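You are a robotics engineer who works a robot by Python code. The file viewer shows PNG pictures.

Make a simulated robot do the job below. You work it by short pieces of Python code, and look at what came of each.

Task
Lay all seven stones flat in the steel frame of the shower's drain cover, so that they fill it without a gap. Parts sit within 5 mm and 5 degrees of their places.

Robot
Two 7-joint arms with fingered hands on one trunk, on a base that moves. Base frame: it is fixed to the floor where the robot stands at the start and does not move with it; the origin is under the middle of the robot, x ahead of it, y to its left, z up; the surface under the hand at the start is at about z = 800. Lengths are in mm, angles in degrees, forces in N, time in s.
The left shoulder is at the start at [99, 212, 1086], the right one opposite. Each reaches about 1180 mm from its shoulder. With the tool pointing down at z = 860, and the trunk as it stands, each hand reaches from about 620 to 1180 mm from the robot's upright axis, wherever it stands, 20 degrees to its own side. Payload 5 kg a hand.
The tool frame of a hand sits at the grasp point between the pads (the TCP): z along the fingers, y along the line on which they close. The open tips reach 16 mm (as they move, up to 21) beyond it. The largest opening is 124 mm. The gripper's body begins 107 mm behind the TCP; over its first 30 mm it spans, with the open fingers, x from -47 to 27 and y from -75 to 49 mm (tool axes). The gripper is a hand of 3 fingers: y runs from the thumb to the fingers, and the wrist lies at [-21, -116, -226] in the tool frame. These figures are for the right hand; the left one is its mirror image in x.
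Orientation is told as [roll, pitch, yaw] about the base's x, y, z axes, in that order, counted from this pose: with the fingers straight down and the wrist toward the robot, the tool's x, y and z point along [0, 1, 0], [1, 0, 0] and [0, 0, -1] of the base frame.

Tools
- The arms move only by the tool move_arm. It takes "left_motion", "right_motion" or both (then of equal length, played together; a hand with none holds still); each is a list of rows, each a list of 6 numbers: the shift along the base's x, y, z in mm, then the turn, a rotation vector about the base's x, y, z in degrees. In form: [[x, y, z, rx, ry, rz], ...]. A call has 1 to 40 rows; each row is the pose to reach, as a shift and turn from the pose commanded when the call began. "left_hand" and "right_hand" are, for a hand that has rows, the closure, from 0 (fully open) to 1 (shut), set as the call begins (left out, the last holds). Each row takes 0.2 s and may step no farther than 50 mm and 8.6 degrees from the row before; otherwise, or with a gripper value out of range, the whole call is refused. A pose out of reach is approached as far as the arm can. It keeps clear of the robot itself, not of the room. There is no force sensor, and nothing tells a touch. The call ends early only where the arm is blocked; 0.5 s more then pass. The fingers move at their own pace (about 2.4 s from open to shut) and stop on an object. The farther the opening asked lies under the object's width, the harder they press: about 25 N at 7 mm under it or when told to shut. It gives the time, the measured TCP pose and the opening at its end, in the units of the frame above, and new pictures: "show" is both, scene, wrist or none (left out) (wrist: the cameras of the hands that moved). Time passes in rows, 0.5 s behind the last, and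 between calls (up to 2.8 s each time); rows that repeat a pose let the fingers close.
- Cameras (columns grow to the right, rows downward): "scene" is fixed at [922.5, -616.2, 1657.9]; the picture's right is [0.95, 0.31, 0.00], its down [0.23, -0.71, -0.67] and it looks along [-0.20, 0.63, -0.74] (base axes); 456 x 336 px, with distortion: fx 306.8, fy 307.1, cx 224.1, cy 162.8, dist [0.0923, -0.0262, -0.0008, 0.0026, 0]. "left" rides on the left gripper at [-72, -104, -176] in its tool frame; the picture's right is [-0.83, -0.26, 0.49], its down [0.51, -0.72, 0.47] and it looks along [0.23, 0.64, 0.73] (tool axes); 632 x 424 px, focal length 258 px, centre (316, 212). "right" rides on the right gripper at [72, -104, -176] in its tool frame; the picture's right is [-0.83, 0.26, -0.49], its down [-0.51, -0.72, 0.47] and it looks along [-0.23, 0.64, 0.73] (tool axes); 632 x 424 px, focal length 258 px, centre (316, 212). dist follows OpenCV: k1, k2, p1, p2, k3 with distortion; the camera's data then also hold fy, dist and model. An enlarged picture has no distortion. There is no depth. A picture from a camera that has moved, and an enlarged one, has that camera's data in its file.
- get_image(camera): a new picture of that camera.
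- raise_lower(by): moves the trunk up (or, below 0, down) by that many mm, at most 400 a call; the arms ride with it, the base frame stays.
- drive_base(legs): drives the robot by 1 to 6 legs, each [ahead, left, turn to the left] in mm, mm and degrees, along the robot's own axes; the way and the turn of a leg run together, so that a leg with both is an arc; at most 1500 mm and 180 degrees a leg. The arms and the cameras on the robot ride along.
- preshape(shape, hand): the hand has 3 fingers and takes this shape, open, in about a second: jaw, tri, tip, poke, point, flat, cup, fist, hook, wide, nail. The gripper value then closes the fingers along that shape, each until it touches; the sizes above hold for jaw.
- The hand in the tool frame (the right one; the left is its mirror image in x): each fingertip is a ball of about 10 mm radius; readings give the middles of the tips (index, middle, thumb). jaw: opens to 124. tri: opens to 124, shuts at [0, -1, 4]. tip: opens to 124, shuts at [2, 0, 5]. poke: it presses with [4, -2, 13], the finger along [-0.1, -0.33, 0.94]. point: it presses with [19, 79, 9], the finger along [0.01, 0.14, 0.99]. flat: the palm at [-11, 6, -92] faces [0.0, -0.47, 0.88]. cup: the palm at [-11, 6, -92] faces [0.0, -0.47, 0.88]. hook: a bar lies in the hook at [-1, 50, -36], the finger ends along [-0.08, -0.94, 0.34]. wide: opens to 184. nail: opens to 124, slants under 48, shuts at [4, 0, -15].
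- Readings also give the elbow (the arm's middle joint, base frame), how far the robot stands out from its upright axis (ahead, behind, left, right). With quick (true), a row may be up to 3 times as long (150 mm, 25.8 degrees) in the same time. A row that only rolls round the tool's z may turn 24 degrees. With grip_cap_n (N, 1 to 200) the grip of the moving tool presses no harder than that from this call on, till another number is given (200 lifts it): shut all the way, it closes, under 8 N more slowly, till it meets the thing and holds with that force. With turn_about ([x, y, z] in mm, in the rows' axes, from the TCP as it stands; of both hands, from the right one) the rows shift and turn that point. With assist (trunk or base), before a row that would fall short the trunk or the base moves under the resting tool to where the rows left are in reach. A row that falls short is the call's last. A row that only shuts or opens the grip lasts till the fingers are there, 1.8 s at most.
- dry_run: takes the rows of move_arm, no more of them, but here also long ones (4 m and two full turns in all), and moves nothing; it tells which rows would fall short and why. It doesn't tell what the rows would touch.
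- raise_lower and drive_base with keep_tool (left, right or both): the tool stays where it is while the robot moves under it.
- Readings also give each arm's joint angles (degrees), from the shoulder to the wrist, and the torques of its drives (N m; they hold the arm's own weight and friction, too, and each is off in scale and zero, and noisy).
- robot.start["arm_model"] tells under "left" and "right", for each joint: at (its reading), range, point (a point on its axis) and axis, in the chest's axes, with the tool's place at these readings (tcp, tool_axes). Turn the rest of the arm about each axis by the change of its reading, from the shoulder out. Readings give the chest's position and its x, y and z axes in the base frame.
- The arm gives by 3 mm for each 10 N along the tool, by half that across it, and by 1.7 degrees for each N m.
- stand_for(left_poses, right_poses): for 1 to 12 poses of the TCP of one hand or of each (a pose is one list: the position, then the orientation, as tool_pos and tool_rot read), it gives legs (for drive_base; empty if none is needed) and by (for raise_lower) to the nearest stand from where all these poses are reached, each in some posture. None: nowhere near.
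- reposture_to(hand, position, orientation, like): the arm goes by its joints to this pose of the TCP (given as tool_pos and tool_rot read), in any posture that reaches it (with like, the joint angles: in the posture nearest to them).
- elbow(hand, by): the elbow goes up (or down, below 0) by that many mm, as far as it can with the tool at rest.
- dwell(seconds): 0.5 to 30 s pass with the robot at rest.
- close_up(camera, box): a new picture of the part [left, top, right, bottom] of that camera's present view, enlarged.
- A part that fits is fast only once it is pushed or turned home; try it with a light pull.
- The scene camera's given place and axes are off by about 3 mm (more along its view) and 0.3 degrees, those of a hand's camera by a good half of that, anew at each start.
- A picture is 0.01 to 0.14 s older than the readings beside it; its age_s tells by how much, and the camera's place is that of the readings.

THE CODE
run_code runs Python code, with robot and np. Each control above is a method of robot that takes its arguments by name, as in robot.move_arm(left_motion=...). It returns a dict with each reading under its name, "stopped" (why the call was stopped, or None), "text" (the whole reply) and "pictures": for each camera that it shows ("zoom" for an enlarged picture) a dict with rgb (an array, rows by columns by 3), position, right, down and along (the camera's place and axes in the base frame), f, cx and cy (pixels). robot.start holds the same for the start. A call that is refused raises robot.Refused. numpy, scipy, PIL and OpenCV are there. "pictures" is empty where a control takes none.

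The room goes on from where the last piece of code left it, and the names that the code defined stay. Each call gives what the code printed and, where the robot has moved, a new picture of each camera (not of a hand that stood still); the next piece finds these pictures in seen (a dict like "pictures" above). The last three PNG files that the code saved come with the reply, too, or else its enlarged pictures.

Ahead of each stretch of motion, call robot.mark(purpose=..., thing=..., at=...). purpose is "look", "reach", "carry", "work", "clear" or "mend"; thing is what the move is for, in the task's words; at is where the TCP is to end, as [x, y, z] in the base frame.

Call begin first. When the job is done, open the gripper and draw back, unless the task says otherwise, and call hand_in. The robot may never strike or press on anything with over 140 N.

Request:
begin()

```text
The code runs in /workdir/runs/start0.
time_s: 0.0
left_tool_pos: [654.2, 511.2, 1047.5]
left_tool_rot: [0.0, 0.0, 0.0]
left_grip_width: 123.5
left_shape: jaw
left_fingertips: [[-8.2, 70.7, 2.9], [16.0, 71.4, 5.0], [-0.5, -71.2, 1.8]]
left_joint angles: [75.5, 63.6, 2.9, 112.0, 66.9, -104.2, 19.0]
left_joint torques: [22.77, 26.36, 12.41, 3.06, -0.24, 1.33, 0.03]
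left_elbow: [262.0, 638.6, 947.0]
right_tool_pos: [665.5, -194.2, 1032.4]
right_tool_rot: [0.0, -0.1, 0.0]
right_grip_width: 123.8
right_shape: jaw
right_fingertips: [[8.5, 71.5, 3.7], [-16.2, 71.7, 4.9], [-0.3, -71.7, 2.4]]
right_joint angles: [108.7, 49.8, -43.8, 126.0, -116.9, 107.5, -121.8]
right_joint torques: [26.98, 6.17, 14.52, -0.2, -1.1, -0.86, -0.06]
right_elbow: [421.7, -559.0, 1010.9]
trunk travel left (down, up): [-275.0, 288.0]
robot x, y, heading: [2.1, -0.2, -0.2]
stands out: [761.0, 297.0, 731.0, 653.0]
chest position: [83.0, -0.0, 1097.0]
chest axes: [[0.8074, 0.0, -0.59], [0.0, 1.0, 0.0], [0.59, 0.0, 0.8074]]
at 0 s; pictures: scene, right, left
```

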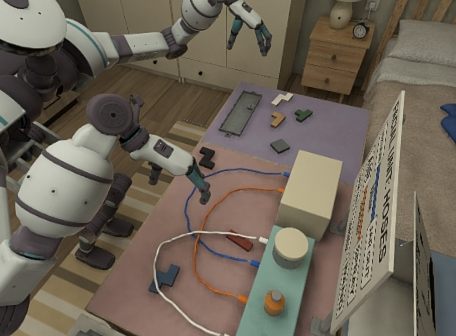

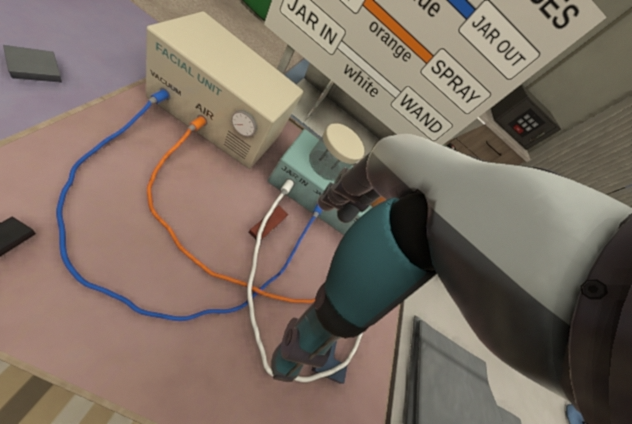

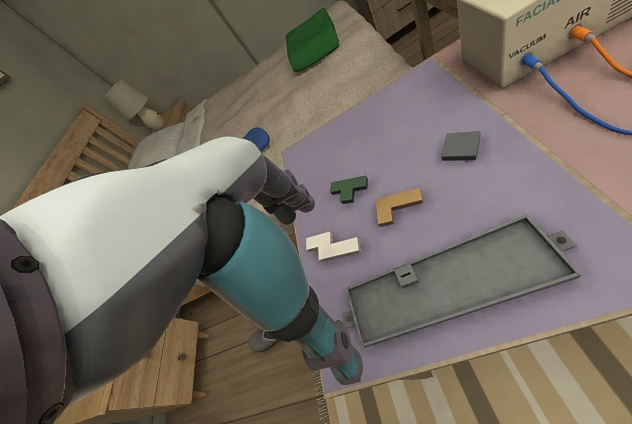

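```python
import numpy as np, cv2
from PIL import Image
print(robot.start.keys())
for k,v in robot.start['pictures'].items():
    print(k,{a:(b if a!='rgb' else b.shape) for a,b in v.items()})
print(robot.start['arm_model'])
def save(p,name,scale=1):
    im=Image.fromarray(p['rgb'] if isinstance(p,dict) else p)
    if scale!=1: im=im.resize((int(im.width*scale),int(im.height*scale)),Image.LANCZOS)
    im.save(name)
z1=robot.close_up(camera='scene',box=[200,75,330,170])
z2=robot.close_up(camera='scene',box=[130,130,300,320])
z3=robot.close_up(camera='left',box=[290,110,600,360])
for i,z in enumerate([z1,z2,z3]):
    p=z['pictures']['zoom']; print({a:(b if a!='rgb' else b.shape) for a,b in p.items()})
    save(p,f'z{i}.png')
```

```text
dict_keys(['stopped', 'text', 'time_s', 'left_tool_pos', 'left_tool_rot', 'left_grip_width', 'left_shape', 'left_fingertips', 'left_joint angles', 'left_joint torques', 'left_elbow', 'right_tool_pos', 'right_tool_rot', 'right_grip_width', 'right_shape', 'right_fingertips', 'right_joint angles', 'right_joint torques', 'right_elbow', 'trunk travel left (down, up)', 'robot x, y, heading', 'stands out', 'chest position', 'chest axes', 'pictures', 'arm_model'])
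scene {'position': array([ 922.5, -616.2, 1657.9]), 'right': array([0.9519, 0.3065, 0.    ]), 'down': array([ 0.2284, -0.7092, -0.667 ]), 'along': array([-0.2045,  0.6349, -0.745 ]), 'f': 306.8, 'cx': 224.1, 'cy': 162.8, 'fy': 307.1, 'dist': array([ 0.0923, -0.0262, -0.0008,  0.0026,  0.    ]), 'model': 'radial', 'age_s': 0.024, 'rgb': (336, 456, 3)}
right {'position': array([ 560.5, -122.7, 1210.1]), 'right': array([ 0.2613, -0.8291,  0.4943]), 'down': array([-0.7208, -0.5082, -0.4714]), 'along': array([ 0.6421, -0.2331, -0.7304]), 'f': 257.5, 'cx': 316.0, 'cy': 212.0, 'age_s': 0.053, 'rgb': (424, 632, 3)}
left {'position': array([ 549.7,  437.6, 1223.6]), 'right': array([-0.2623, -0.8301, -0.4919]), 'down': array([-0.7219,  0.5071, -0.4708]), 'along': array([ 0.6403,  0.2316, -0.7324]), 'f': 257.5, 'cx': 316.0, 'cy': 212.0, 'age_s': 0.04, 'rgb': (424, 632, 3)}
{'left': {'at': [75.46, 63.63, 2.87, 112.01, 66.95, -104.18, 18.97], 'range': [[-66.0, 170.0], [-23.0, 147.0], [-147.0, 147.0], [2.0, 144.0], [-164.0, 164.0], [-115.0, 115.0], [-172.0, 172.0]], 'point': [[20.0, 127.9, 0.0], [20.0, 211.7, 0.0], [81.7, 340.3, -16.0], [233.1, 641.2, -18.2], [254.6, 626.7, 125.3], [264.0, 532.1, 410.1], [316.6, 532.1, 394.2]], 'axis': [[0.0, -1.0, 0.0], [0.2511, 0.0, 0.968], [-0.4299, -0.896, 0.1115], [0.8787, -0.4436, -0.1763], [-0.0312, 0.3152, -0.9485], [-0.0941, -0.9457, -0.3112], [-0.9571, -0.0001, 0.2897]], 'slides': [False, False, False, False, False, False, False], 'tcp': [490.5, 510.8, 296.3], 'tool_axes': [[-0.0001, 1.0, 0.0], [0.8074, 0.0001, 0.59], [0.59, 0.0, -0.8074]]}, 'right': {'at': [108.73, 49.78, -43.75, 126.04, -116.89, 107.52, -121.82], 'range': [[-66.0, 170.0], [-23.0, 147.0], [-147.0, 147.0], [2.0, 144.0], [-164.0, 164.0], [-115.0, 115.0], [-172.0, 172.0]], 'point':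 [[20.0, -128.0, 0.0], [20.0, -211.7, 0.0], [107.8, -321.3, 29.8], [322.2, -561.0, 129.8], [325.4, -459.2, 234.2], [282.5, -215.8, 404.8], [335.1, -215.8, 388.9]], 'axis': [[0.0, -1.0, 0.0], [0.3211, 0.0, -0.9471], [0.6116, -0.7635, 0.2073], [-0.7443, -0.4665, 0.4779], [-0.143, 0.8104, 0.5682], [-0.2452, 0.5272, -0.8136], [0.9574, -0.0001, -0.2886]], 'slides': [False, False, False, False, False, False, False], 'tcp': [509.2, -194.5, 291.3], 'tool_axes': [[0.0001, 1.0, 0.0], [0.8067, -0.0001, 0.5909], [0.5909, -0.0001, -0.8067]]}}
{'position': array([ 922.5, -616.2, 1657.9]), 'right': array([0.9519, 0.3065, 0.    ]), 'down': array([ 0.2284, -0.7092, -0.667 ]), 'along': array([-0.2045,  0.6349, -0.745 ]), 'f': 1087.3, 'cx': 85.5, 'cy': 308.3, 'age_s': 0.024, 'rgb': (334, 456, 3)}
{'position': array([ 922.5, -616.2, 1657.9]), 'right': array([0.9519, 0.3065, 0.    ]), 'down': array([ 0.2284, -0.7092, -0.667 ]), 'along': array([-0.2045,  0.6349, -0.745 ]), 'f': 549.1, 'cx': 244.2, 'cy': 58.5, 'age_s': 0.024, 'rgb': (334, 456, 3)}
{'position': array([ 549.7,  437.6, 1223.6]), 'right': array([-0.2623, -0.8301, -0.4919]), 'down': array([-0.7219,  0.5071, -0.4708]), 'along': array([ 0.6403,  0.2316, -0.7324]), 'f': 436.7, 'cx': 97.2, 'cy': 173.0, 'age_s': 0.04, 'rgb': (424, 632, 3)}
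at 0 s; pictures: z0.png, z1.png, z2.png
```

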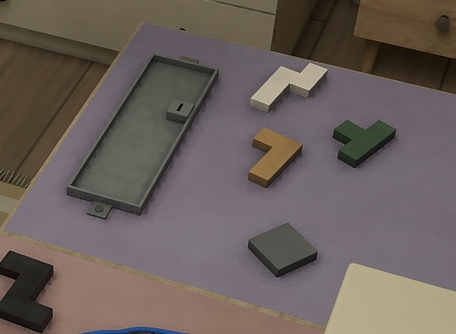

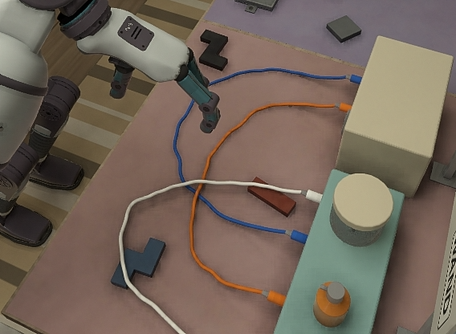

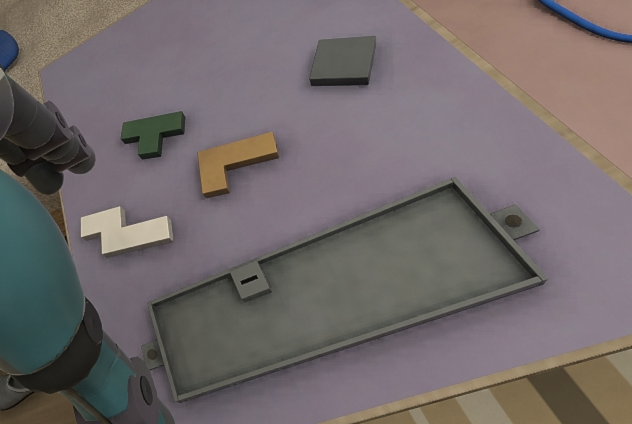

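```python
Z={}
def cu(cam,box,name=None):
    p=robot.close_up(camera=cam,box=box)['pictures']['zoom']
    if name: Z[name]=p; save(p,name+'.png',2 if cam=='scene' else 1.5)
    return p
cu('scene',[135,245,211,301],'s_blue')
cu('scene',[205,212,281,268],'s_red')
cu('scene',[172,130,248,186],'s_black')
```

```text
at 0 s; pictures: s_blue.png, s_red.png, s_black.png
```

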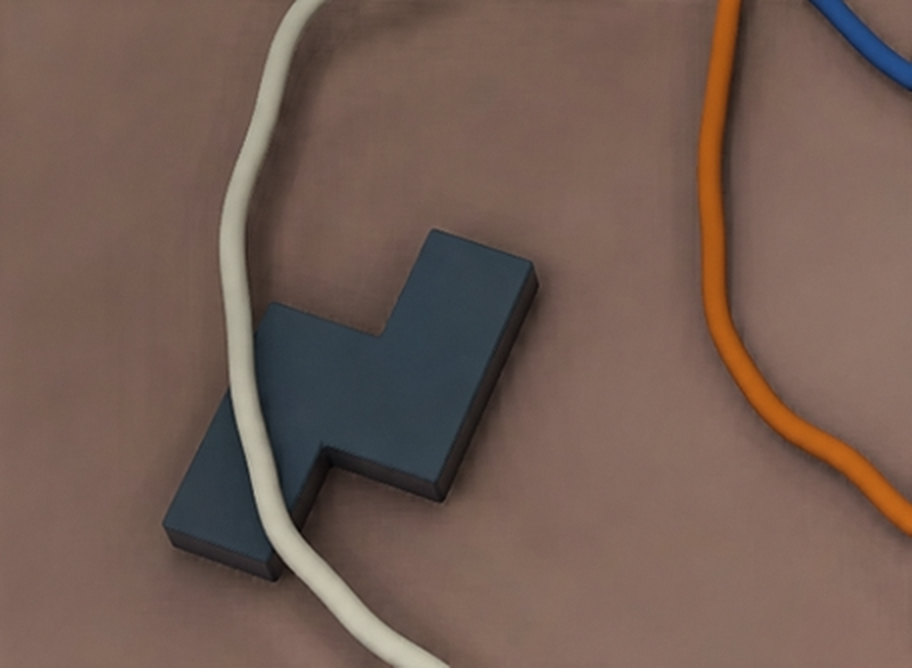

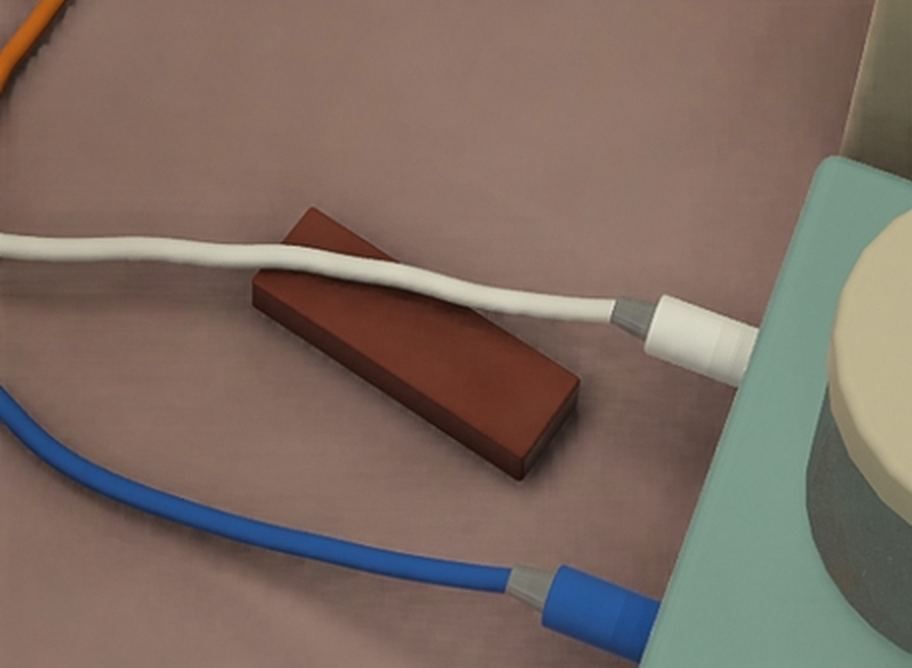

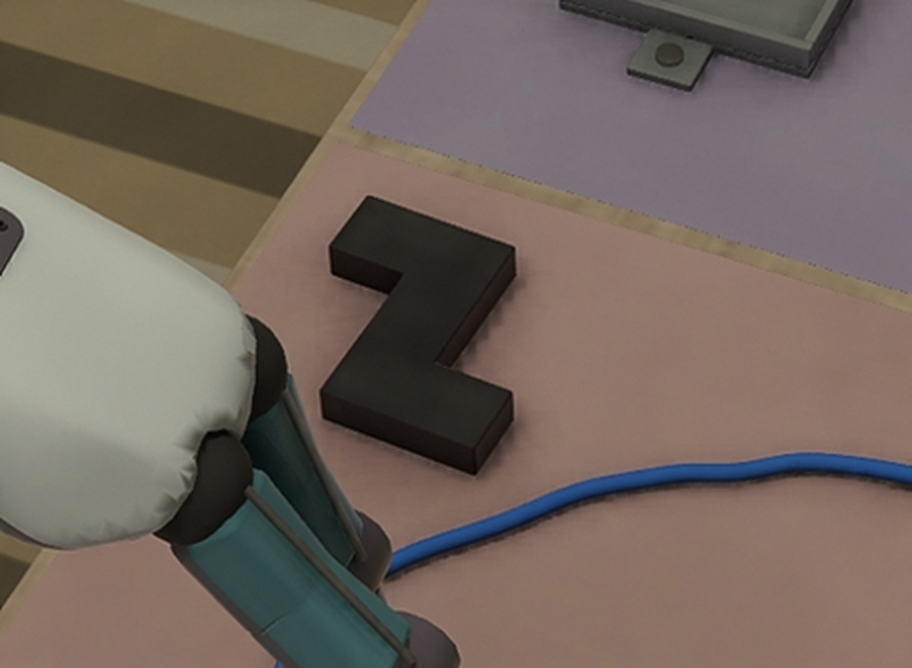

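```python
cu('right',[215,175,335,255],'r_red')
cu('right',[255,315,400,412],'r_blue')
cu('right',[0,190,120,270],'r_black')
```

```text
at 0 s; pictures: r_red.png, r_blue.png, r_black.png
```

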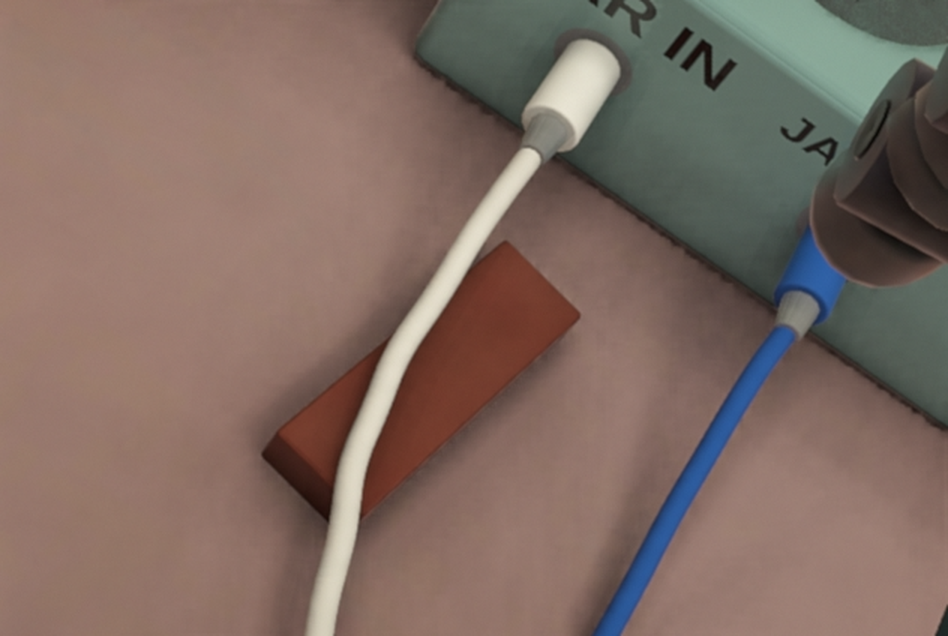

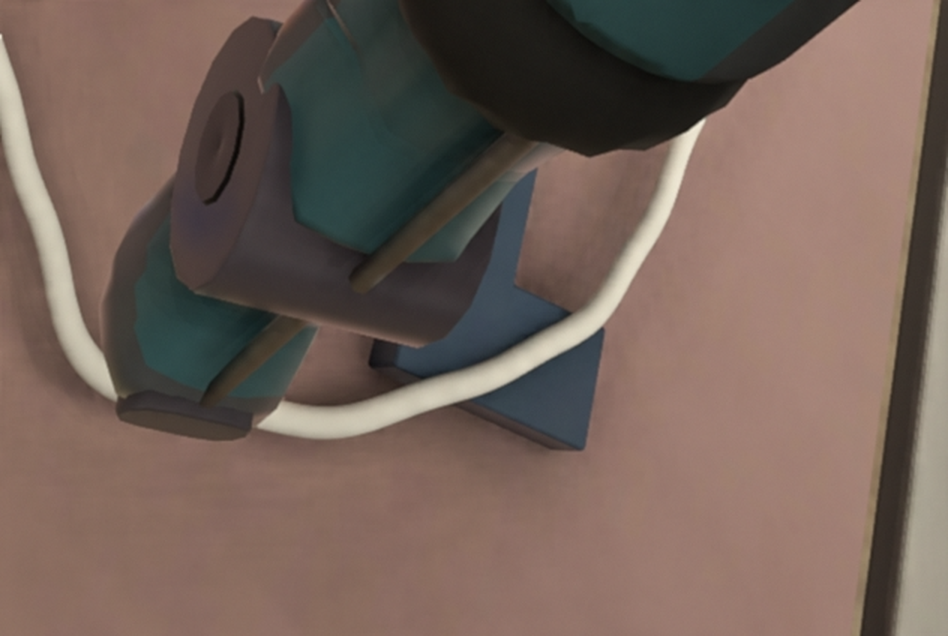

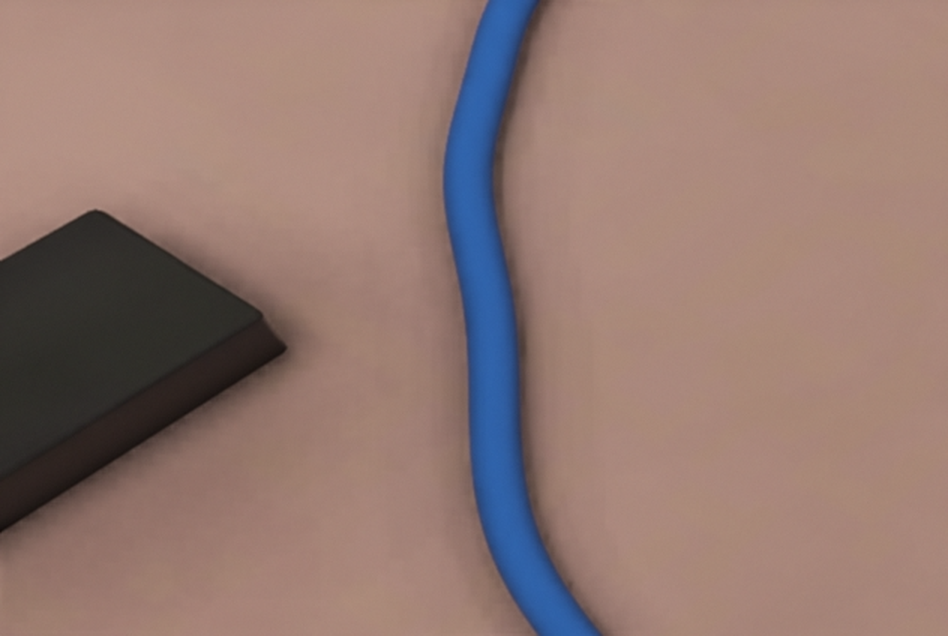

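```python
cu('left',[335,205,485,355],'l_frameA')
cu('left',[455,200,605,300],'l_frameB')
cu('left',[295,165,445,265],'l_stones')
```

```text
at 0 s; pictures: l_frameA.png, l_frameB.png, l_stones.png
```

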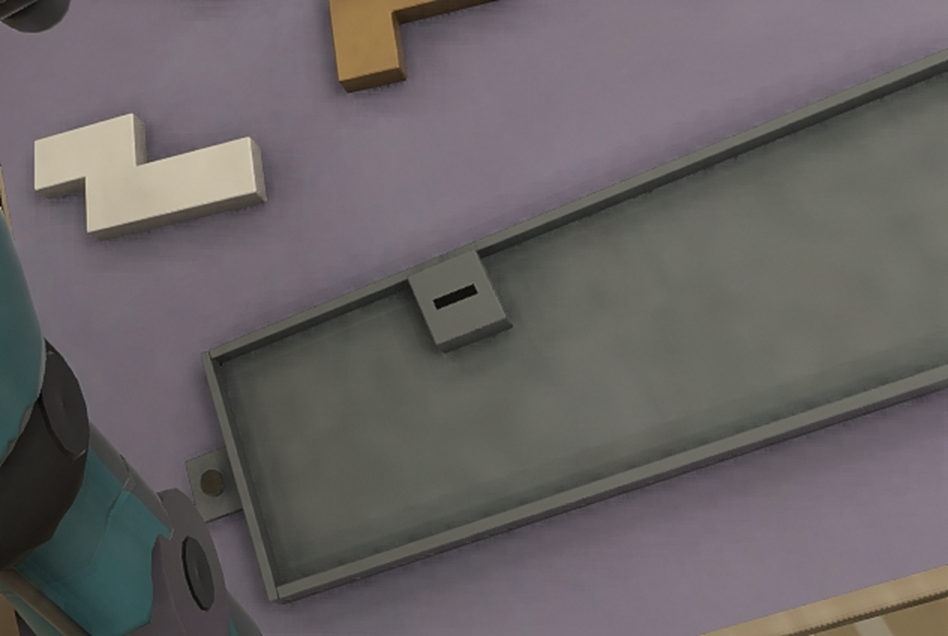

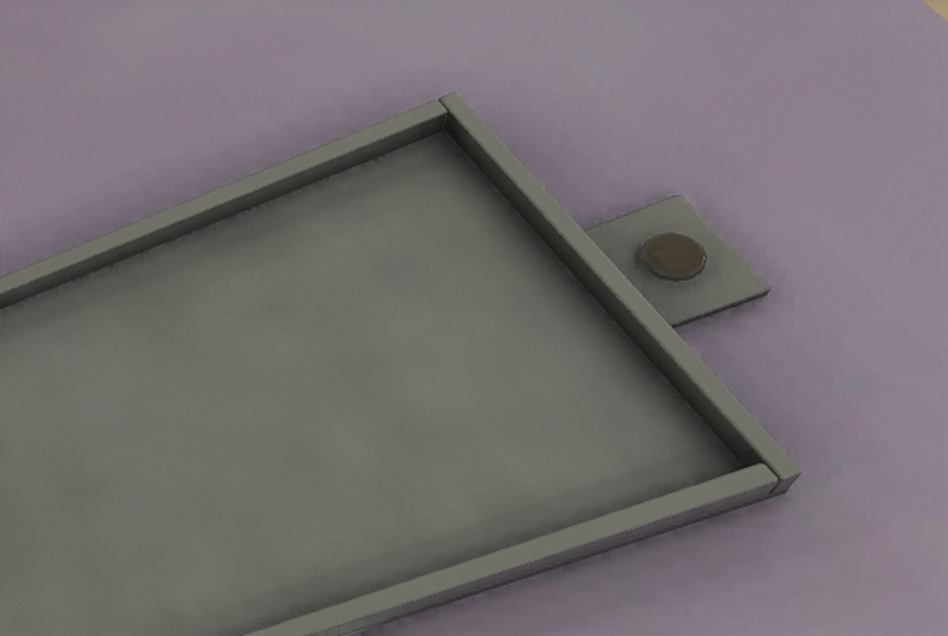

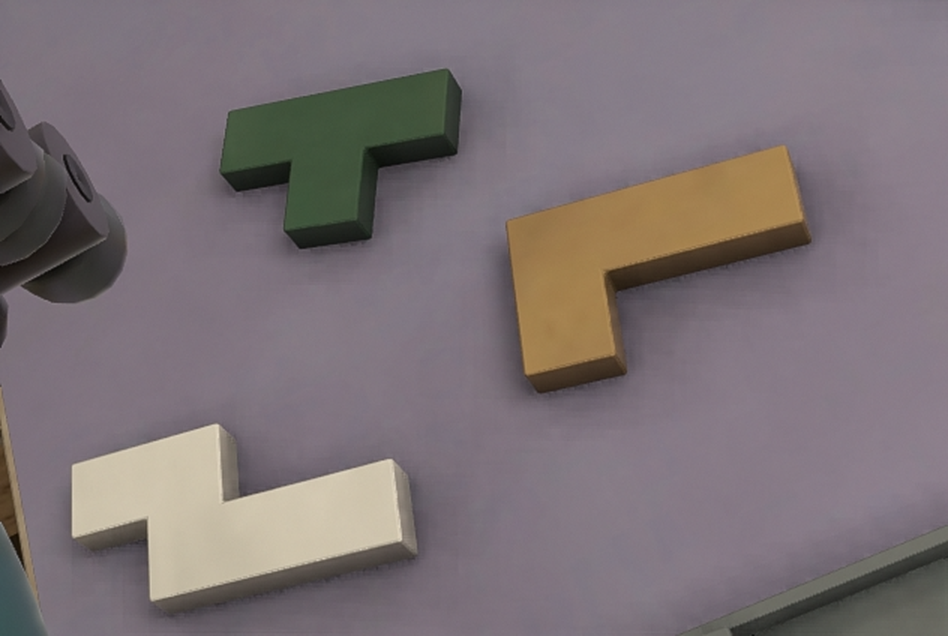

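```python
cu('scene',[205,84,281,140],'s_frame')
cu('scene',[255,84,331,140],'s_stones')
cu('scene',[245,112,321,168],'s_grey')
```

```text
at 0 s; pictures: s_frame.png, s_stones.png, s_grey.png
```

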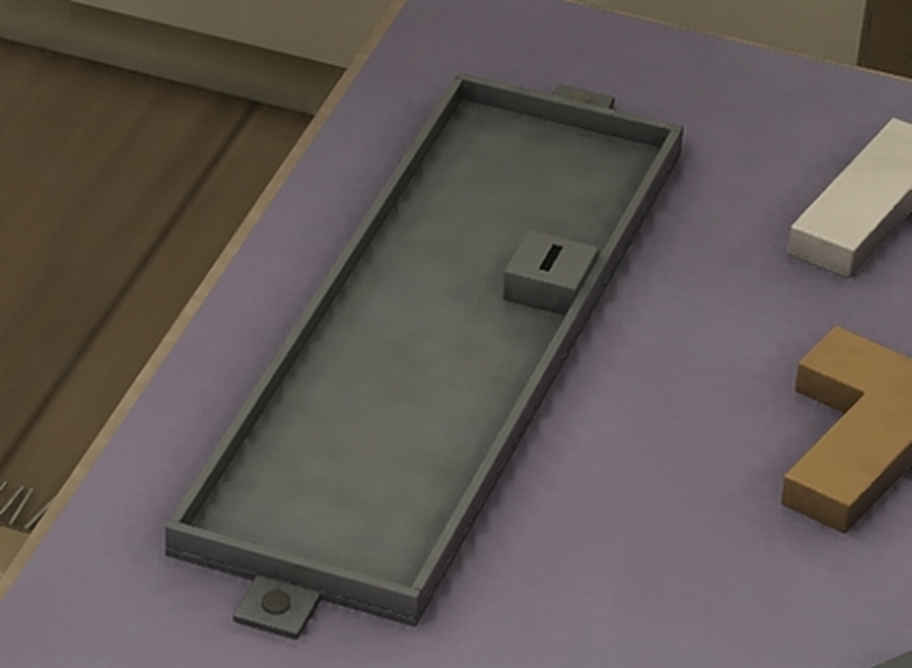

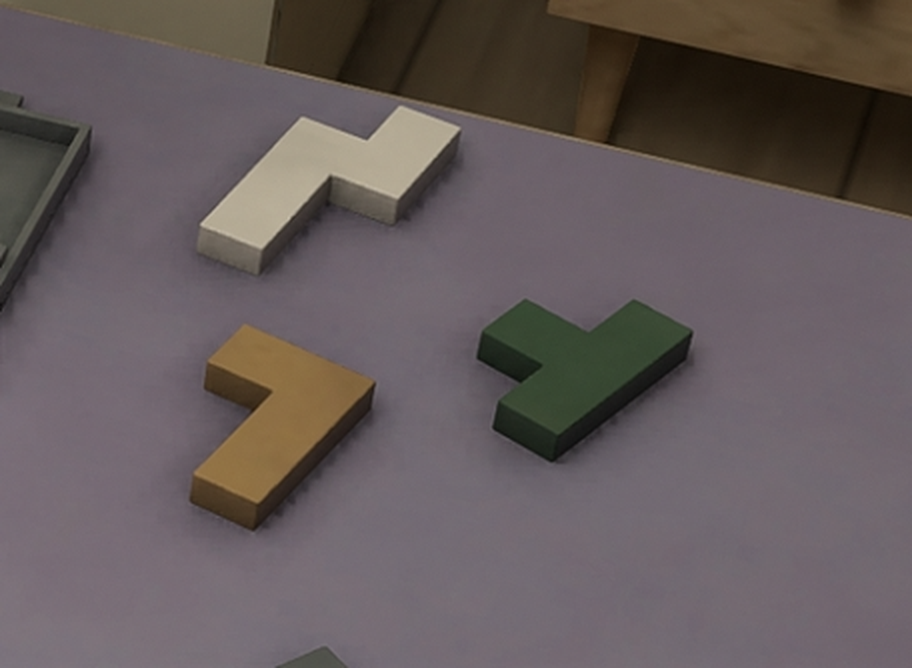

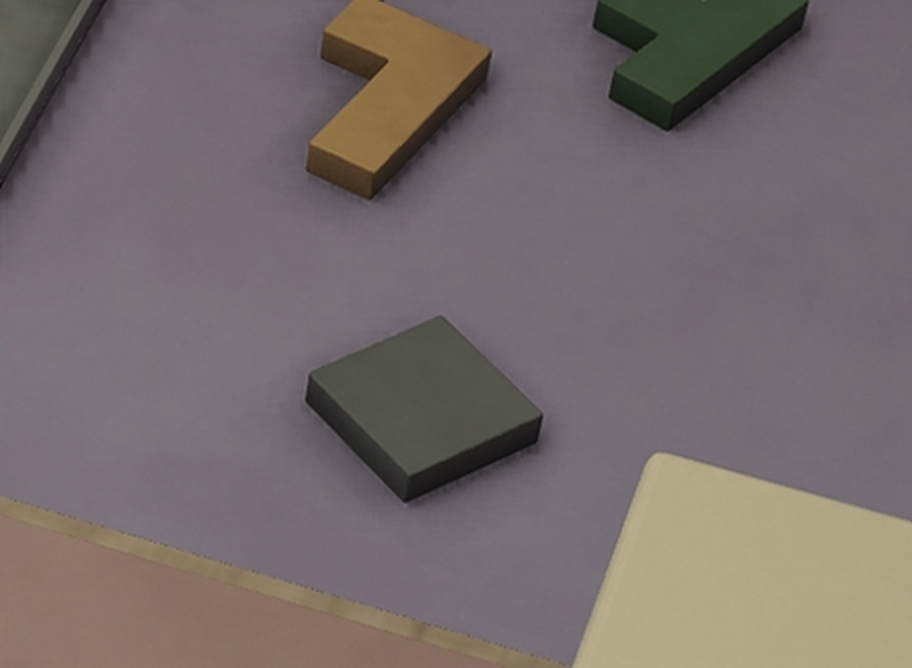

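```python
np.set_printoptions(precision=1,suppress=True,linewidth=160)
def ray(p,u,v,s=1):
    # u,v in the saved picture scaled by s
    u=(u+0.5)/s-0.5; v=(v+0.5)/s-0.5
    x=(u-p['cx'])/p['f']; y=(v-p['cy'])/p.get('fy',p['f'])
    if 'dist' in p:
        xy=cv2.undistortPoints(np.array([[[x,y]]],float),np.eye(3),np.array(p['dist'],float))[0,0]; x,y=xy
    d=np.array(p['along'])+x*np.array(p['right'])+y*np.array(p['down'])
    return np.array(p['position'],float),d/np.linalg.norm(d)
def onz(p,u,v,z,s=1):
    o,d=ray(p,u,v,s); return o+d*(z-o[2])/d[2]
def tri(*rays):
    A=np.zeros((3,3));b=np.zeros(3)
    for o,d in rays:
        M=np.eye(3)-np.outer(d,d);A+=M;b+=M@o
    X=np.linalg.solve(A,b)
    return X,[round(float(np.linalg.norm(np.cross(X-o,d))),1) for o,d in rays]
def proj(p,X,s=1):
    X=np.atleast_2d(np.array(X,float))-np.array(p['position'])
    R=np.array([p['right'],p['down'],p['along']])
    c=X@R.T; x=c[:,0]/c[:,2]; y=c[:,1]/c[:,2]
    if 'dist' in p:
        k1,k2,p1,p2,k3=p['dist']; r2=x*x+y*y; q=1+k1*r2+k2*r2**2+k3*r2**3
        x,y=x*q+2*p1*x*y+p2*(r2+2*x*x), y*q+p1*(r2+2*y*y)+2*p2*x*y
    return np.stack([(x*p['f']+p['cx']+0.5)*s-0.5,(y*p.get('fy',p['f'])+p['cy']+0.5)*s-0.5],1)
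def T2(a,ua,b,ub):
    return tri(ray(Z[a],*ua,2 if a[0]=='s' else 1.5),ray(Z[b],*ub,2 if b[0]=='s' else 1.5))
print('orange')
for ua,ub in [((375,381),(507,221)),((258,504),(785,146)),((193,476),(804,221)),((273,392),(606,273)),((208,361),(615,354)),((245,324),(526,376))]:
    print(T2('s_stones',ua,'l_stones',ub))
print('orange bottom',T2('s_stones',(190,501),'l_stones',(811,242)),T2('s_stones',(205,387),'l_stones',(626,373)))
print('white')
for ua,ub in [((201,226),(402,541)),((262,248),(392,459)),((330,175),(223,502)),((397,198),(218,424)),((461,126),(73,464)),((402,106),(72,538)),((367,140),(148,517)),((302,117),(151,601))]:
    print(T2('s_stones',ua,'l_stones',ub))
print('green')
for ua,ub in [((557,434),(448,68)),((693,332),(229,112)),((635,299),(220,171)),((589,332),(291,160)),((526,298),(284,231)),((481,334),(358,219)),((542,366),(365,148)),((498,404),(444,135))]:
    print(T2('s_stones',ua,'l_stones',ub))
print('frame outer top')
print(T2('s_frame',(683,127),'l_frameA',(202,353)))
print(T2('s_frame',(458,76),'l_frameA',(272,599)))
print(T2('s_frame',(166,526),'l_frameB',(801,474)))
print(T2('s_frame',(417,599),'l_frameB',(454,92)))
print('block',T2('s_frame',(505,271),'l_frameA',(507,317)),T2('s_frame',(533,231),'l_frameA',(438,343)))
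print('screw',T2('s_frame',(276,600),'l_frameB',(675,255)))
print('red')
for ua,ub in [((579,379),(507,241)),((523,458),(580,315)),((312,207),(278,434))]:
    print(T2('s_red',ua,'r_red',ub))
print('black',T2('s_black',(513,391),'r_black',(96,210)),T2('s_black',(477,448),'r_black',(262,316)),T2('s_black',(476,474),'r_black',(286,348)))
print('blue',T2('s_blue',(164,523),'r_blue',(585,448)),T2('s_blue',(325,444),'r_blue',(514,285)))
```

```text
orange
(array([858.7, 445.2, 808. ]), [1.4, 1.4])
(array([831.9, 367.2, 807.6]), [1.2, 1.2])
(array([807.3, 375.5, 807. ]), [1.2, 1.2])
(array([824.8, 428.5, 807.2]), [1.1, 1.1])
(array([799.2, 438.3, 807.3]), [1.2, 1.2])
(array([807.5, 463.3, 807.1]), [1.1, 1.1])
orange bottom (array([807.4, 375.7, 795.2]), [1.1, 1.1]) (array([799.4, 438.6, 795. ]), [1.0, 1.0])
white
(array([780. , 517.1, 806. ]), [1.2, 1.2])
(array([804.7, 509.3, 807.4]), [1.3, 1.3])
(array([820.6, 563.1, 806.9]), [1.9, 1.9])
(array([847.3, 555.5, 807.5]), [1.7, 1.7])
(array([862.7, 607.4, 808.1]), [1.5, 1.5])
(array([838.5, 616.3, 805.9]), [1.5, 1.5])
(array([829.8, 588.3, 807.3]), [1.6, 1.6])
(array([802.9, 596.6, 806.3]), [1.4, 1.4])
green
(array([925.3, 436.1, 808.5]), [1.8, 1.8])
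(array([963.8, 509.6, 807.6]), [1.9, 1.9])
(array([941.1, 521.3, 808.1]), [1.7, 1.7])
(array([927.8, 497.1, 808. ]), [1.7, 1.7])
(array([902.8, 509.9, 807.5]), [1.4, 1.4])
(array([890.7, 485.8, 806.7]), [1.9, 1.9])
(array([914.6, 472.8, 807.9]), [1.9, 1.9])
(array([902.8, 448.4, 806.5]), [1.7, 1.7])
frame outer top
(array([726.5, 565.1, 806.6]), [1.3, 1.3])
(array([634.1, 573.4, 804.3]), [1.0, 1.0])
(array([609.3, 283.6, 807.7]), [0.0, 0.0])
(array([702.1, 275.3, 807.6]), [0.8, 0.8])
block (array([685.2, 451.8, 810.9]), [0.8, 0.8]) (array([688.4, 478.2, 810.4]), [0.2, 0.2])
screw (array([654.5, 266.9, 800.8]), [0.3, 0.3])
red
(array([ 872.8, -174.9,  813.1]), [1.9, 1.9])
(array([ 865. , -199.3,  812.6]), [1.9, 1.9])
(array([ 795.1, -148.8,  811.5]), [1.4, 1.4])
black (array([657. ,  98.6, 809.5]), [1.9, 1.9]) (array([653.7,  73.7, 808.1]), [1.5, 1.5]) (array([653.5,  73.1, 796.7]), [1.8, 1.8])
blue (array([ 636.8, -388.6,  813.6]), [0.4, 0.4]) (array([ 663.1, -361.2,  812.9]), [0.4, 0.4])
at 0 s; pictures: none, as the robot has not moved
```

```python
def ortho(p,x0,x1,y0,y1,z,res=0.25):
    # image: up = +x, left = +y
    xs=np.arange(x1,x0,-res); ys=np.arange(y1,y0,-res)
    X,Y=np.meshgrid(xs,ys,indexing='ij')
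    uv=proj(p,np.stack([X.ravel(),Y.ravel(),np.full(X.size,z)],1)).astype(np.float32)
    return cv2.remap(p['rgb'],uv[:,0].reshape(X.shape),uv[:,1].reshape(X.shape),cv2.INTER_CUBIC)
S0=robot.start['pictures']
save(ortho(S0['scene'],520,1150,-550,700,809,1.0),'top.png')
for n,pts in [('s_black',[(369,196),(515,246),(437,362),(513,391),(477,448),(321,390),(402,274),(329,246)]),
              ('s_blue',[(433,229),(532,261),(437,482),(325,444),(270,562),(164,523),(272,303),(381,336)]),
              ('s_red',[(312,207),(579,379),(523,458),(252,284)]),
              ('s_grey',[(441,316),(543,414),(408,477),(308,374)])]:
    print(n,np.array([onz(Z[n],*q,810,2)[:2] for q in pts]).tolist())
```

```text
s_black [[584.3207739858982, 162.2490087002459], [636.97225633225, 155.38872500097193], [630.1920627035249, 100.21272333572688], [656.7610852905634, 95.98824260951426], [653.9048690760884, 70.47046745772172], [599.9079900598608, 78.11990673749222], [606.6699463027285, 132.5575753033985], [580.0254576223608, 137.0525617437171]]
s_blue [[664.1758144037012, -306.42254750323485], [689.5919551843396, -306.4575632299245], [689.7132751867496, -360.6260237733433], [661.8985619427417, -360.5665517642218], [661.6282704181123, -388.2564145089417], [635.1970787715766, -387.771155701706], [635.8589746595057, -334.39938991299545], [663.4063709945902, -333.77540388720024]]
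s_red [[794.1240627545214, -149.2458913040191], [871.602994519591, -175.0032932859807], [863.7232531762183, -199.70045457141845], [786.0588989433535, -174.97284355524977]]
s_grey [[866.7244482709881, 299.61513618570734], [906.888570274086, 264.29774521640115], [870.6919906872876, 222.87975225144714], [830.3967631289545, 259.06752931796495]]
at 0 s; pictures: top.png
```

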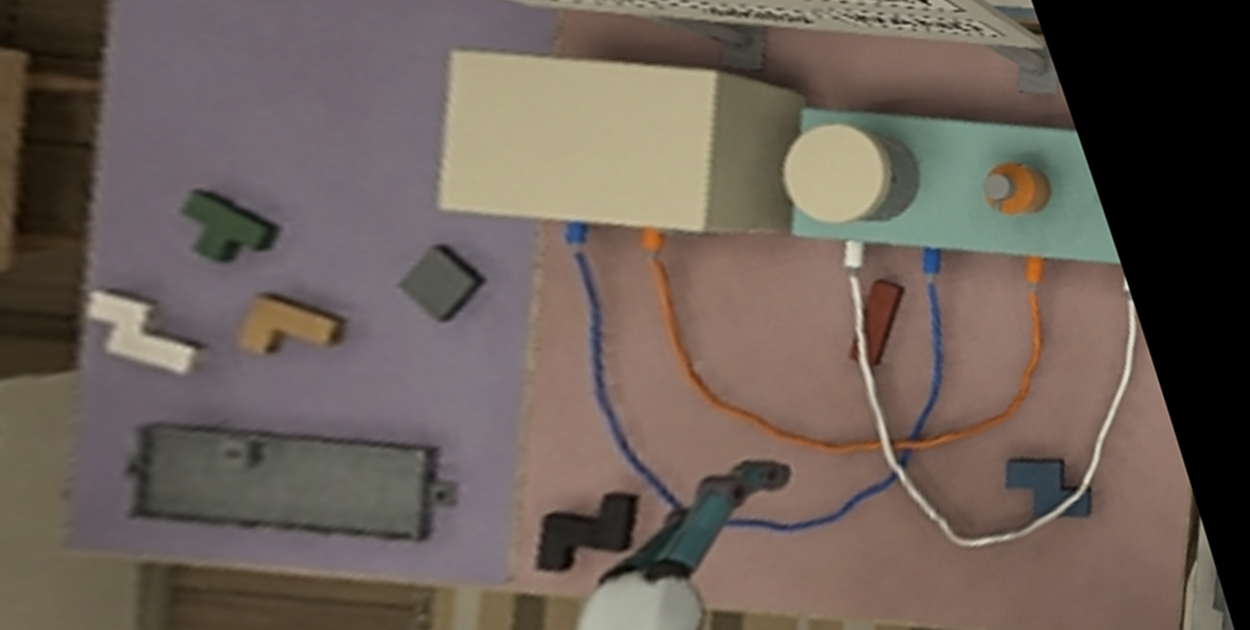

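```python
SH={'orange':[(1,0),(1,1),(1,2),(0,2)],'white':[(0,0),(0,1),(0,2),(1,2),(1,3)],'green':[(1,0),(1,1),(1,2),(0,1)],
'grey':[(0,0),(0,1),(1,0),(1,1)],'black':[(0,2),(1,2),(1,1),(1,0),(2,0)],'blue':[(1,2),(1,1),(0,1),(0,0)],'red':[(0,0),(1,0),(2,0)]}
LET={'orange':'O','white':'W','green':'G','grey':'Q','black':'K','blue':'B','red':'R'}
def variants(c,flip):
    out={}
    for f in ([0,1] if flip else [0]):
        cc=[(-x,y) if f else (x,y) for x,y in c]
        for r in range(4):
            mx=min(x for x,y in cc);my=min(y for x,y in cc)
            key=tuple(sorted((x-mx,y-my) for x,y in cc))
            out.setdefault(key,(f,r*90))
            cc=[(-y,x) for x,y in cc]
    return out
def solve(flip,blk=(2,6)):
    V={k:variants(v,flip) for k,v in SH.items()}
    cells=[(x,y) for y in range(10) for x in range(3) if (x,y)!=blk]
    sols=[]
    def rec(free,left,acc):
        if not left: sols.append(dict(acc));return
        c=next(q for q in cells if q in free)
        for k in left:
            for v,fr in V[k].items():
                for a in v:
                    pl=[(x-a[0]+c[0],y-a[1]+c[1]) for x,y in v]
                    if all(q in free for q in pl):
                        acc[k]=(pl,fr);rec(free-set(pl),[j for j in left if j!=k],acc);del acc[k]
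    rec(set(cells),list(SH),{})
    return sols
def show(s):
    g={q:LET[k] for k,(pl,fr) in s.items() for q in pl}
    for x in (2,1,0): print(' '.join(g.get((x,y),'#') for y in range(9,-1,-1)))
    print({k:v[1] for k,v in s.items()})
sols=solve(False);print(len(sols),len(solve(True)))
for s in sols: show(s)
```

```text
1 1
W W W # K K R R R G
Q Q W W O K B B G G
Q Q O O O K K B B G
{'green': (0, 270), 'blue': (0, 0), 'red': (0, 90), 'black': (0, 90), 'orange': (0, 180), 'white': (0, 180), 'grey': (0, 0)}
at 0 s; pictures: none, as the robot has not moved
```

```python
import time
t=time.time()
cu('scene',[140,150,216,206],'s_rhand')
cu('scene',[215,10,291,66],'s_lhand')
cu('left',[240,160,345,231],'l_fing')
print(time.time()-t)
```

```text
5.1721272468566895
at 0 s; pictures: s_rhand.png, s_lhand.png, l_fing.png
```

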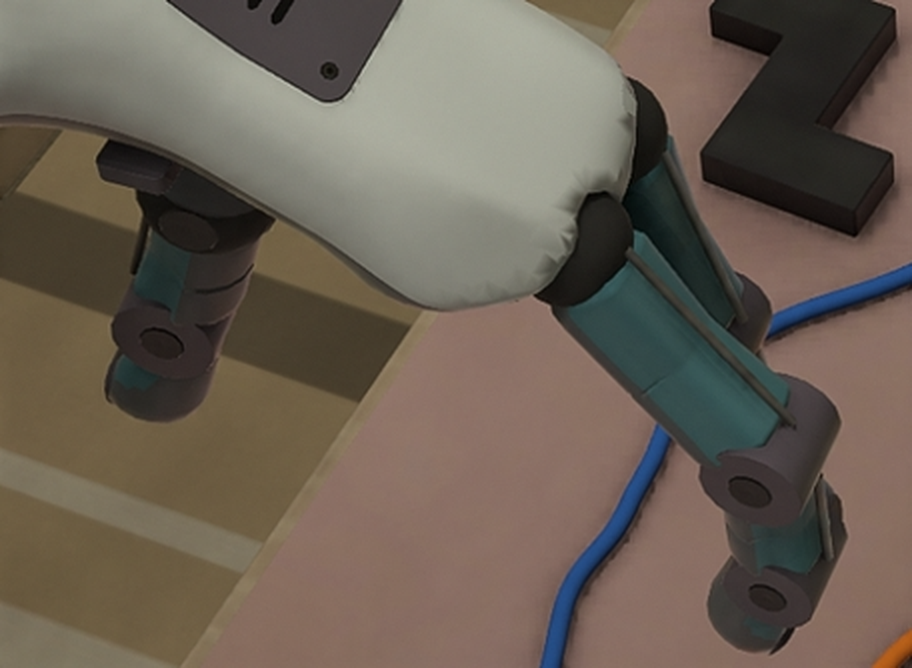

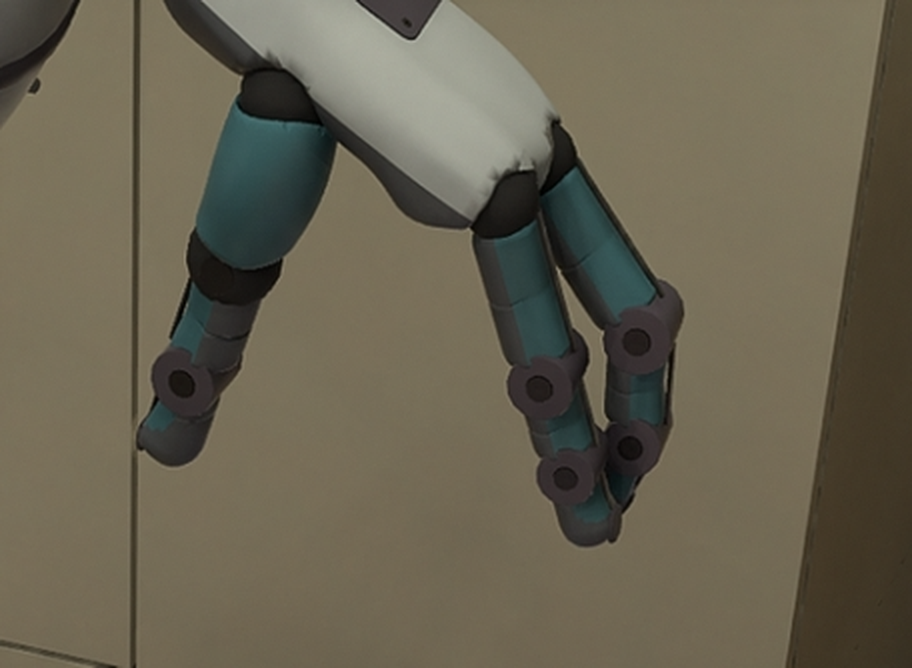

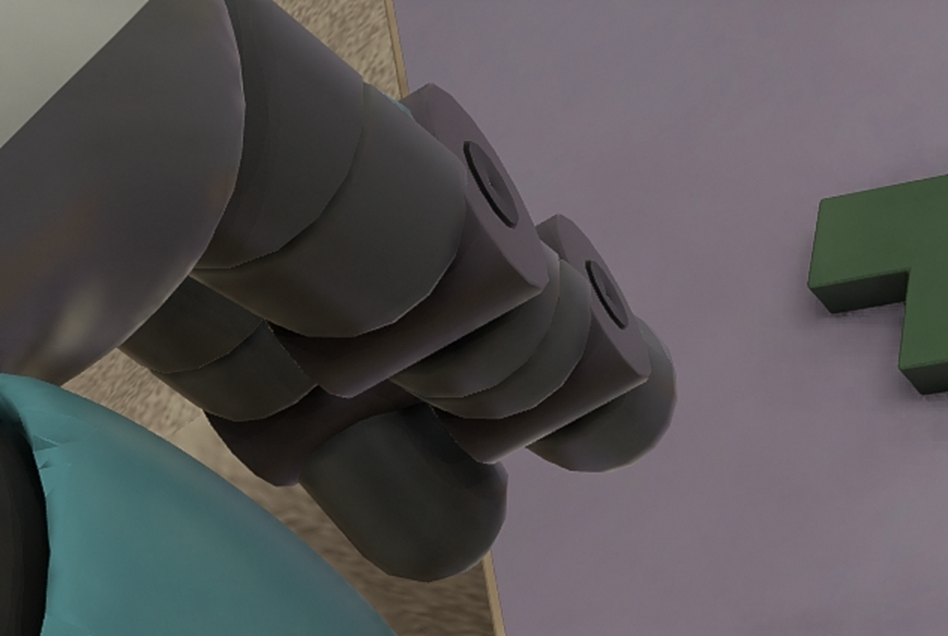

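```python
from scipy.optimize import least_squares
from scipy.spatial.transform import Rotation as Rot
from scipy.ndimage import map_coordinates, gaussian_filter
def outline(cells):
    E={}
    S=set(cells)
    for x,y in cells:
        if (x,y-1) not in S: E[(x,y)]=(x+1,y)
        if (x+1,y) not in S: E[(x+1,y)]=(x+1,y+1)
        if (x,y+1) not in S: E[(x+1,y+1)]=(x,y+1)
        if (x-1,y) not in S: E[(x,y+1)]=(x,y)
    s=min(E);P=[s]
    while E[P[-1]]!=s:P.append(E[P[-1]])
    P=np.array(P,float);n=len(P)
    keep=[i for i in range(n) if not np.allclose(P[i]-P[i-1],P[(i+1)%n]-P[i])]
    return P[keep]
def poly(name,pitch,gap):
    P=outline(SH[name]); c=np.mean(np.array(SH[name])+0.5,0)
    n=len(P);Q=[]
    for i in range(n):
        a=P[i]-P[i-1];b=P[(i+1)%n]-P[i];a/=np.linalg.norm(a);b/=np.linalg.norm(b)
        Q.append((P[i]-c)*pitch+gap/2*(np.array([-a[1],a[0]])+np.array([-b[1],b[0]])))
    return np.array(Q)
def Rz(a): return Rot.from_euler('z',a,degrees=True).as_matrix()
def prism(Q,pos,R,h):
    top=np.c_[Q,np.zeros(len(Q))]@R.T+pos; bot=np.c_[Q,-h*np.ones(len(Q))]@R.T+pos
    n=len(Q)
    return [(top[i],top[(i+1)%n]) for i in range(n)]+[(bot[i],bot[(i+1)%n]) for i in range(n)]+[(top[i],bot[i]) for i in range(n)]
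def inpoly(Q,pts):
    x,y=pts[:,0],pts[:,1];ins=np.zeros(len(pts),bool);n=len(Q)
    for i in range(n):
        a=Q[i];b=Q[(i+1)%n]
        if a[1]==b[1]: continue
        ins^=((a[1]>y)!=(b[1]>y))&(x<(b[0]-a[0])*(y-a[1])/(b[1]-a[1])+a[0])
    return ins
def occluded(X,cam,solids,L=45):
    occ=np.zeros(len(X),bool)
    D=cam-X;D/=np.linalg.norm(D,axis=1)[:,None]
    for Q,pos,R,h in solids:
        for t in np.r_[np.arange(0.3,3,0.5),np.arange(3,L,1.0)]:
            q=(X+t*D-pos)@R
            m=(q[:,2]<0)&(q[:,2]>-h)
            if m.any(): occ[m]|=inpoly(Q,q[m])
    return occ
def camadj(p,c):
    q=dict(p);R=np.array([p['right'],p['down'],p['along']]).T
    U,_,Vt=np.linalg.svd(R);R=U@Vt
    q['position']=np.array(p['position'])+R@np.array(c[:3])
    R=R@Rot.from_rotvec(np.radians(c[3:6])).as_matrix()
    q['right'],q['down'],q['along']=R.T
    return q
def feat(p):
    if '_f' not in p:
        im=np.log(p['rgb'].astype(float)+20)
        p['_f']=[gaussian_filter(im[...,k],0.8) for k in range(3)]
    return p['_f']
def find_edges(p,segs,solids,rng,step=1.5,margin=2.0,thr=0.02,mask=None,use=None):
    F=feat(p);H,W=F[0].shape;out=[]
    for si,(a,b) in enumerate(segs):
        if use is not None and si not in use: continue
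        L=np.linalg.norm(b-a)
        if L<=2*margin: continue
        ts=np.arange(margin,L-margin+1e-6,step)/L
        X=a+ts[:,None]*(b-a)
        ok=~occluded(X,np.array(p['position']),solids)
        ok&=((X-p['position'])@p['along'])>20
        uv=proj(p,X);ab=proj(p,[a,b]);d=ab[1]-ab[0];d/=np.linalg.norm(d);n=np.array([-d[1],d[0]])
        ok&=(uv[:,0]>rng+3)&(uv[:,0]<W-rng-4)&(uv[:,1]>rng+3)&(uv[:,1]<H-rng-4)
        if mask is not None and ok.any(): ok[ok]=mask(X[ok],uv[ok])
        ss=np.arange(-rng-1,rng+1.01,0.5)
        for t,u in zip(ts[ok],uv[ok]):
            pts=u[None,None]+ss[:,None,None]*n+np.array([-2,-1,0,1,2])[None,:,None]*d
            pr=np.stack([map_coordinates(f,[pts[...,1],pts[...,0]],order=1).mean(1) for f in F],1)
            g=np.linalg.norm(pr[2:]-pr[:-2],axis=1); s=ss[1:-1]
            k=np.argmax(g*np.exp(-0.5*(s/(1.2*rng))**2))
            while 0<k<len(g)-1 and (g[k+1]>g[k] or g[k-1]>g[k]): k+=1 if g[k+1]>g[k] else -1
            if k==0 or k==len(g)-1 or g[k]<thr: continue
            dd=0.5*(g[k-1]-g[k+1])/(g[k-1]-2*g[k]+g[k+1]-1e-12)
            out.append((si,t,*(u+(s[k]+0.5*dd)*n),*n))
    return np.array(out).reshape(-1,6)
def resid(p,segs,E):
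    if len(E)==0: return np.zeros(0)
    A=np.array([s[0] for s in segs]);B=np.array([s[1] for s in segs]);i=E[:,0].astype(int)
    X=A[i]+E[:,1:2]*(B[i]-A[i])
    return ((proj(p,X)-E[:,2:4])*E[:,4:6]).sum(1)
def draw(p,segs,name=None,s=2,E=None,col=(255,255,0),solids=None):
    im=cv2.resize(p['rgb'],None,fx=s,fy=s,interpolation=cv2.INTER_CUBIC).copy()
    for a,b in segs:
        X=a+np.linspace(0,1,max(3,int(np.linalg.norm(b-a)/1.5)))[:,None]*(b-a)
        ok=((X-p['position'])@p['along'])>20
        if solids is not None: ok&=~occluded(X,np.array(p['position']),solids)
        for u in proj(p,X[ok],s):
            if abs(u).max()<5000: cv2.circle(im,(int(round(u[0]*16)),int(round(u[1]*16))),12,col,-1,cv2.LINE_AA,4)
    if E is not None:
        for e in E: cv2.circle(im,(int((e[2]+.5)*s-.5),int((e[3]+.5)*s-.5)),1,(255,0,0),-1)
    if name: save(im,name)
    return im
# 6x tiles of the left camera
Lt=[]
for b in [[298,215,403,286],[320,165,425,236],[410,112,515,183],[335,275,440,346],[340,290,445,361],[380,245,485,316],[470,205,575,276],[490,235,595,306],[420,275,525,346]]:
    Lt.append(cu('left',b))
St=[Z[k] for k in ['s_frame','s_stones','s_grey','s_black','s_blue','s_red']]
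Rt=[Z[k] for k in ['r_red','r_blue','r_black']]
print([round(p['f']) for p in Lt+St+Rt])
```

```text
[1538, 1538, 1538, 1538, 1538, 1538, 1538, 1538, 1538, 1845, 1842, 1840, 1834, 1862, 1850, 1356, 1122, 1356]
at 0 s; pictures: 026_zoom.png, 027_zoom.png, 028_zoom.png
```

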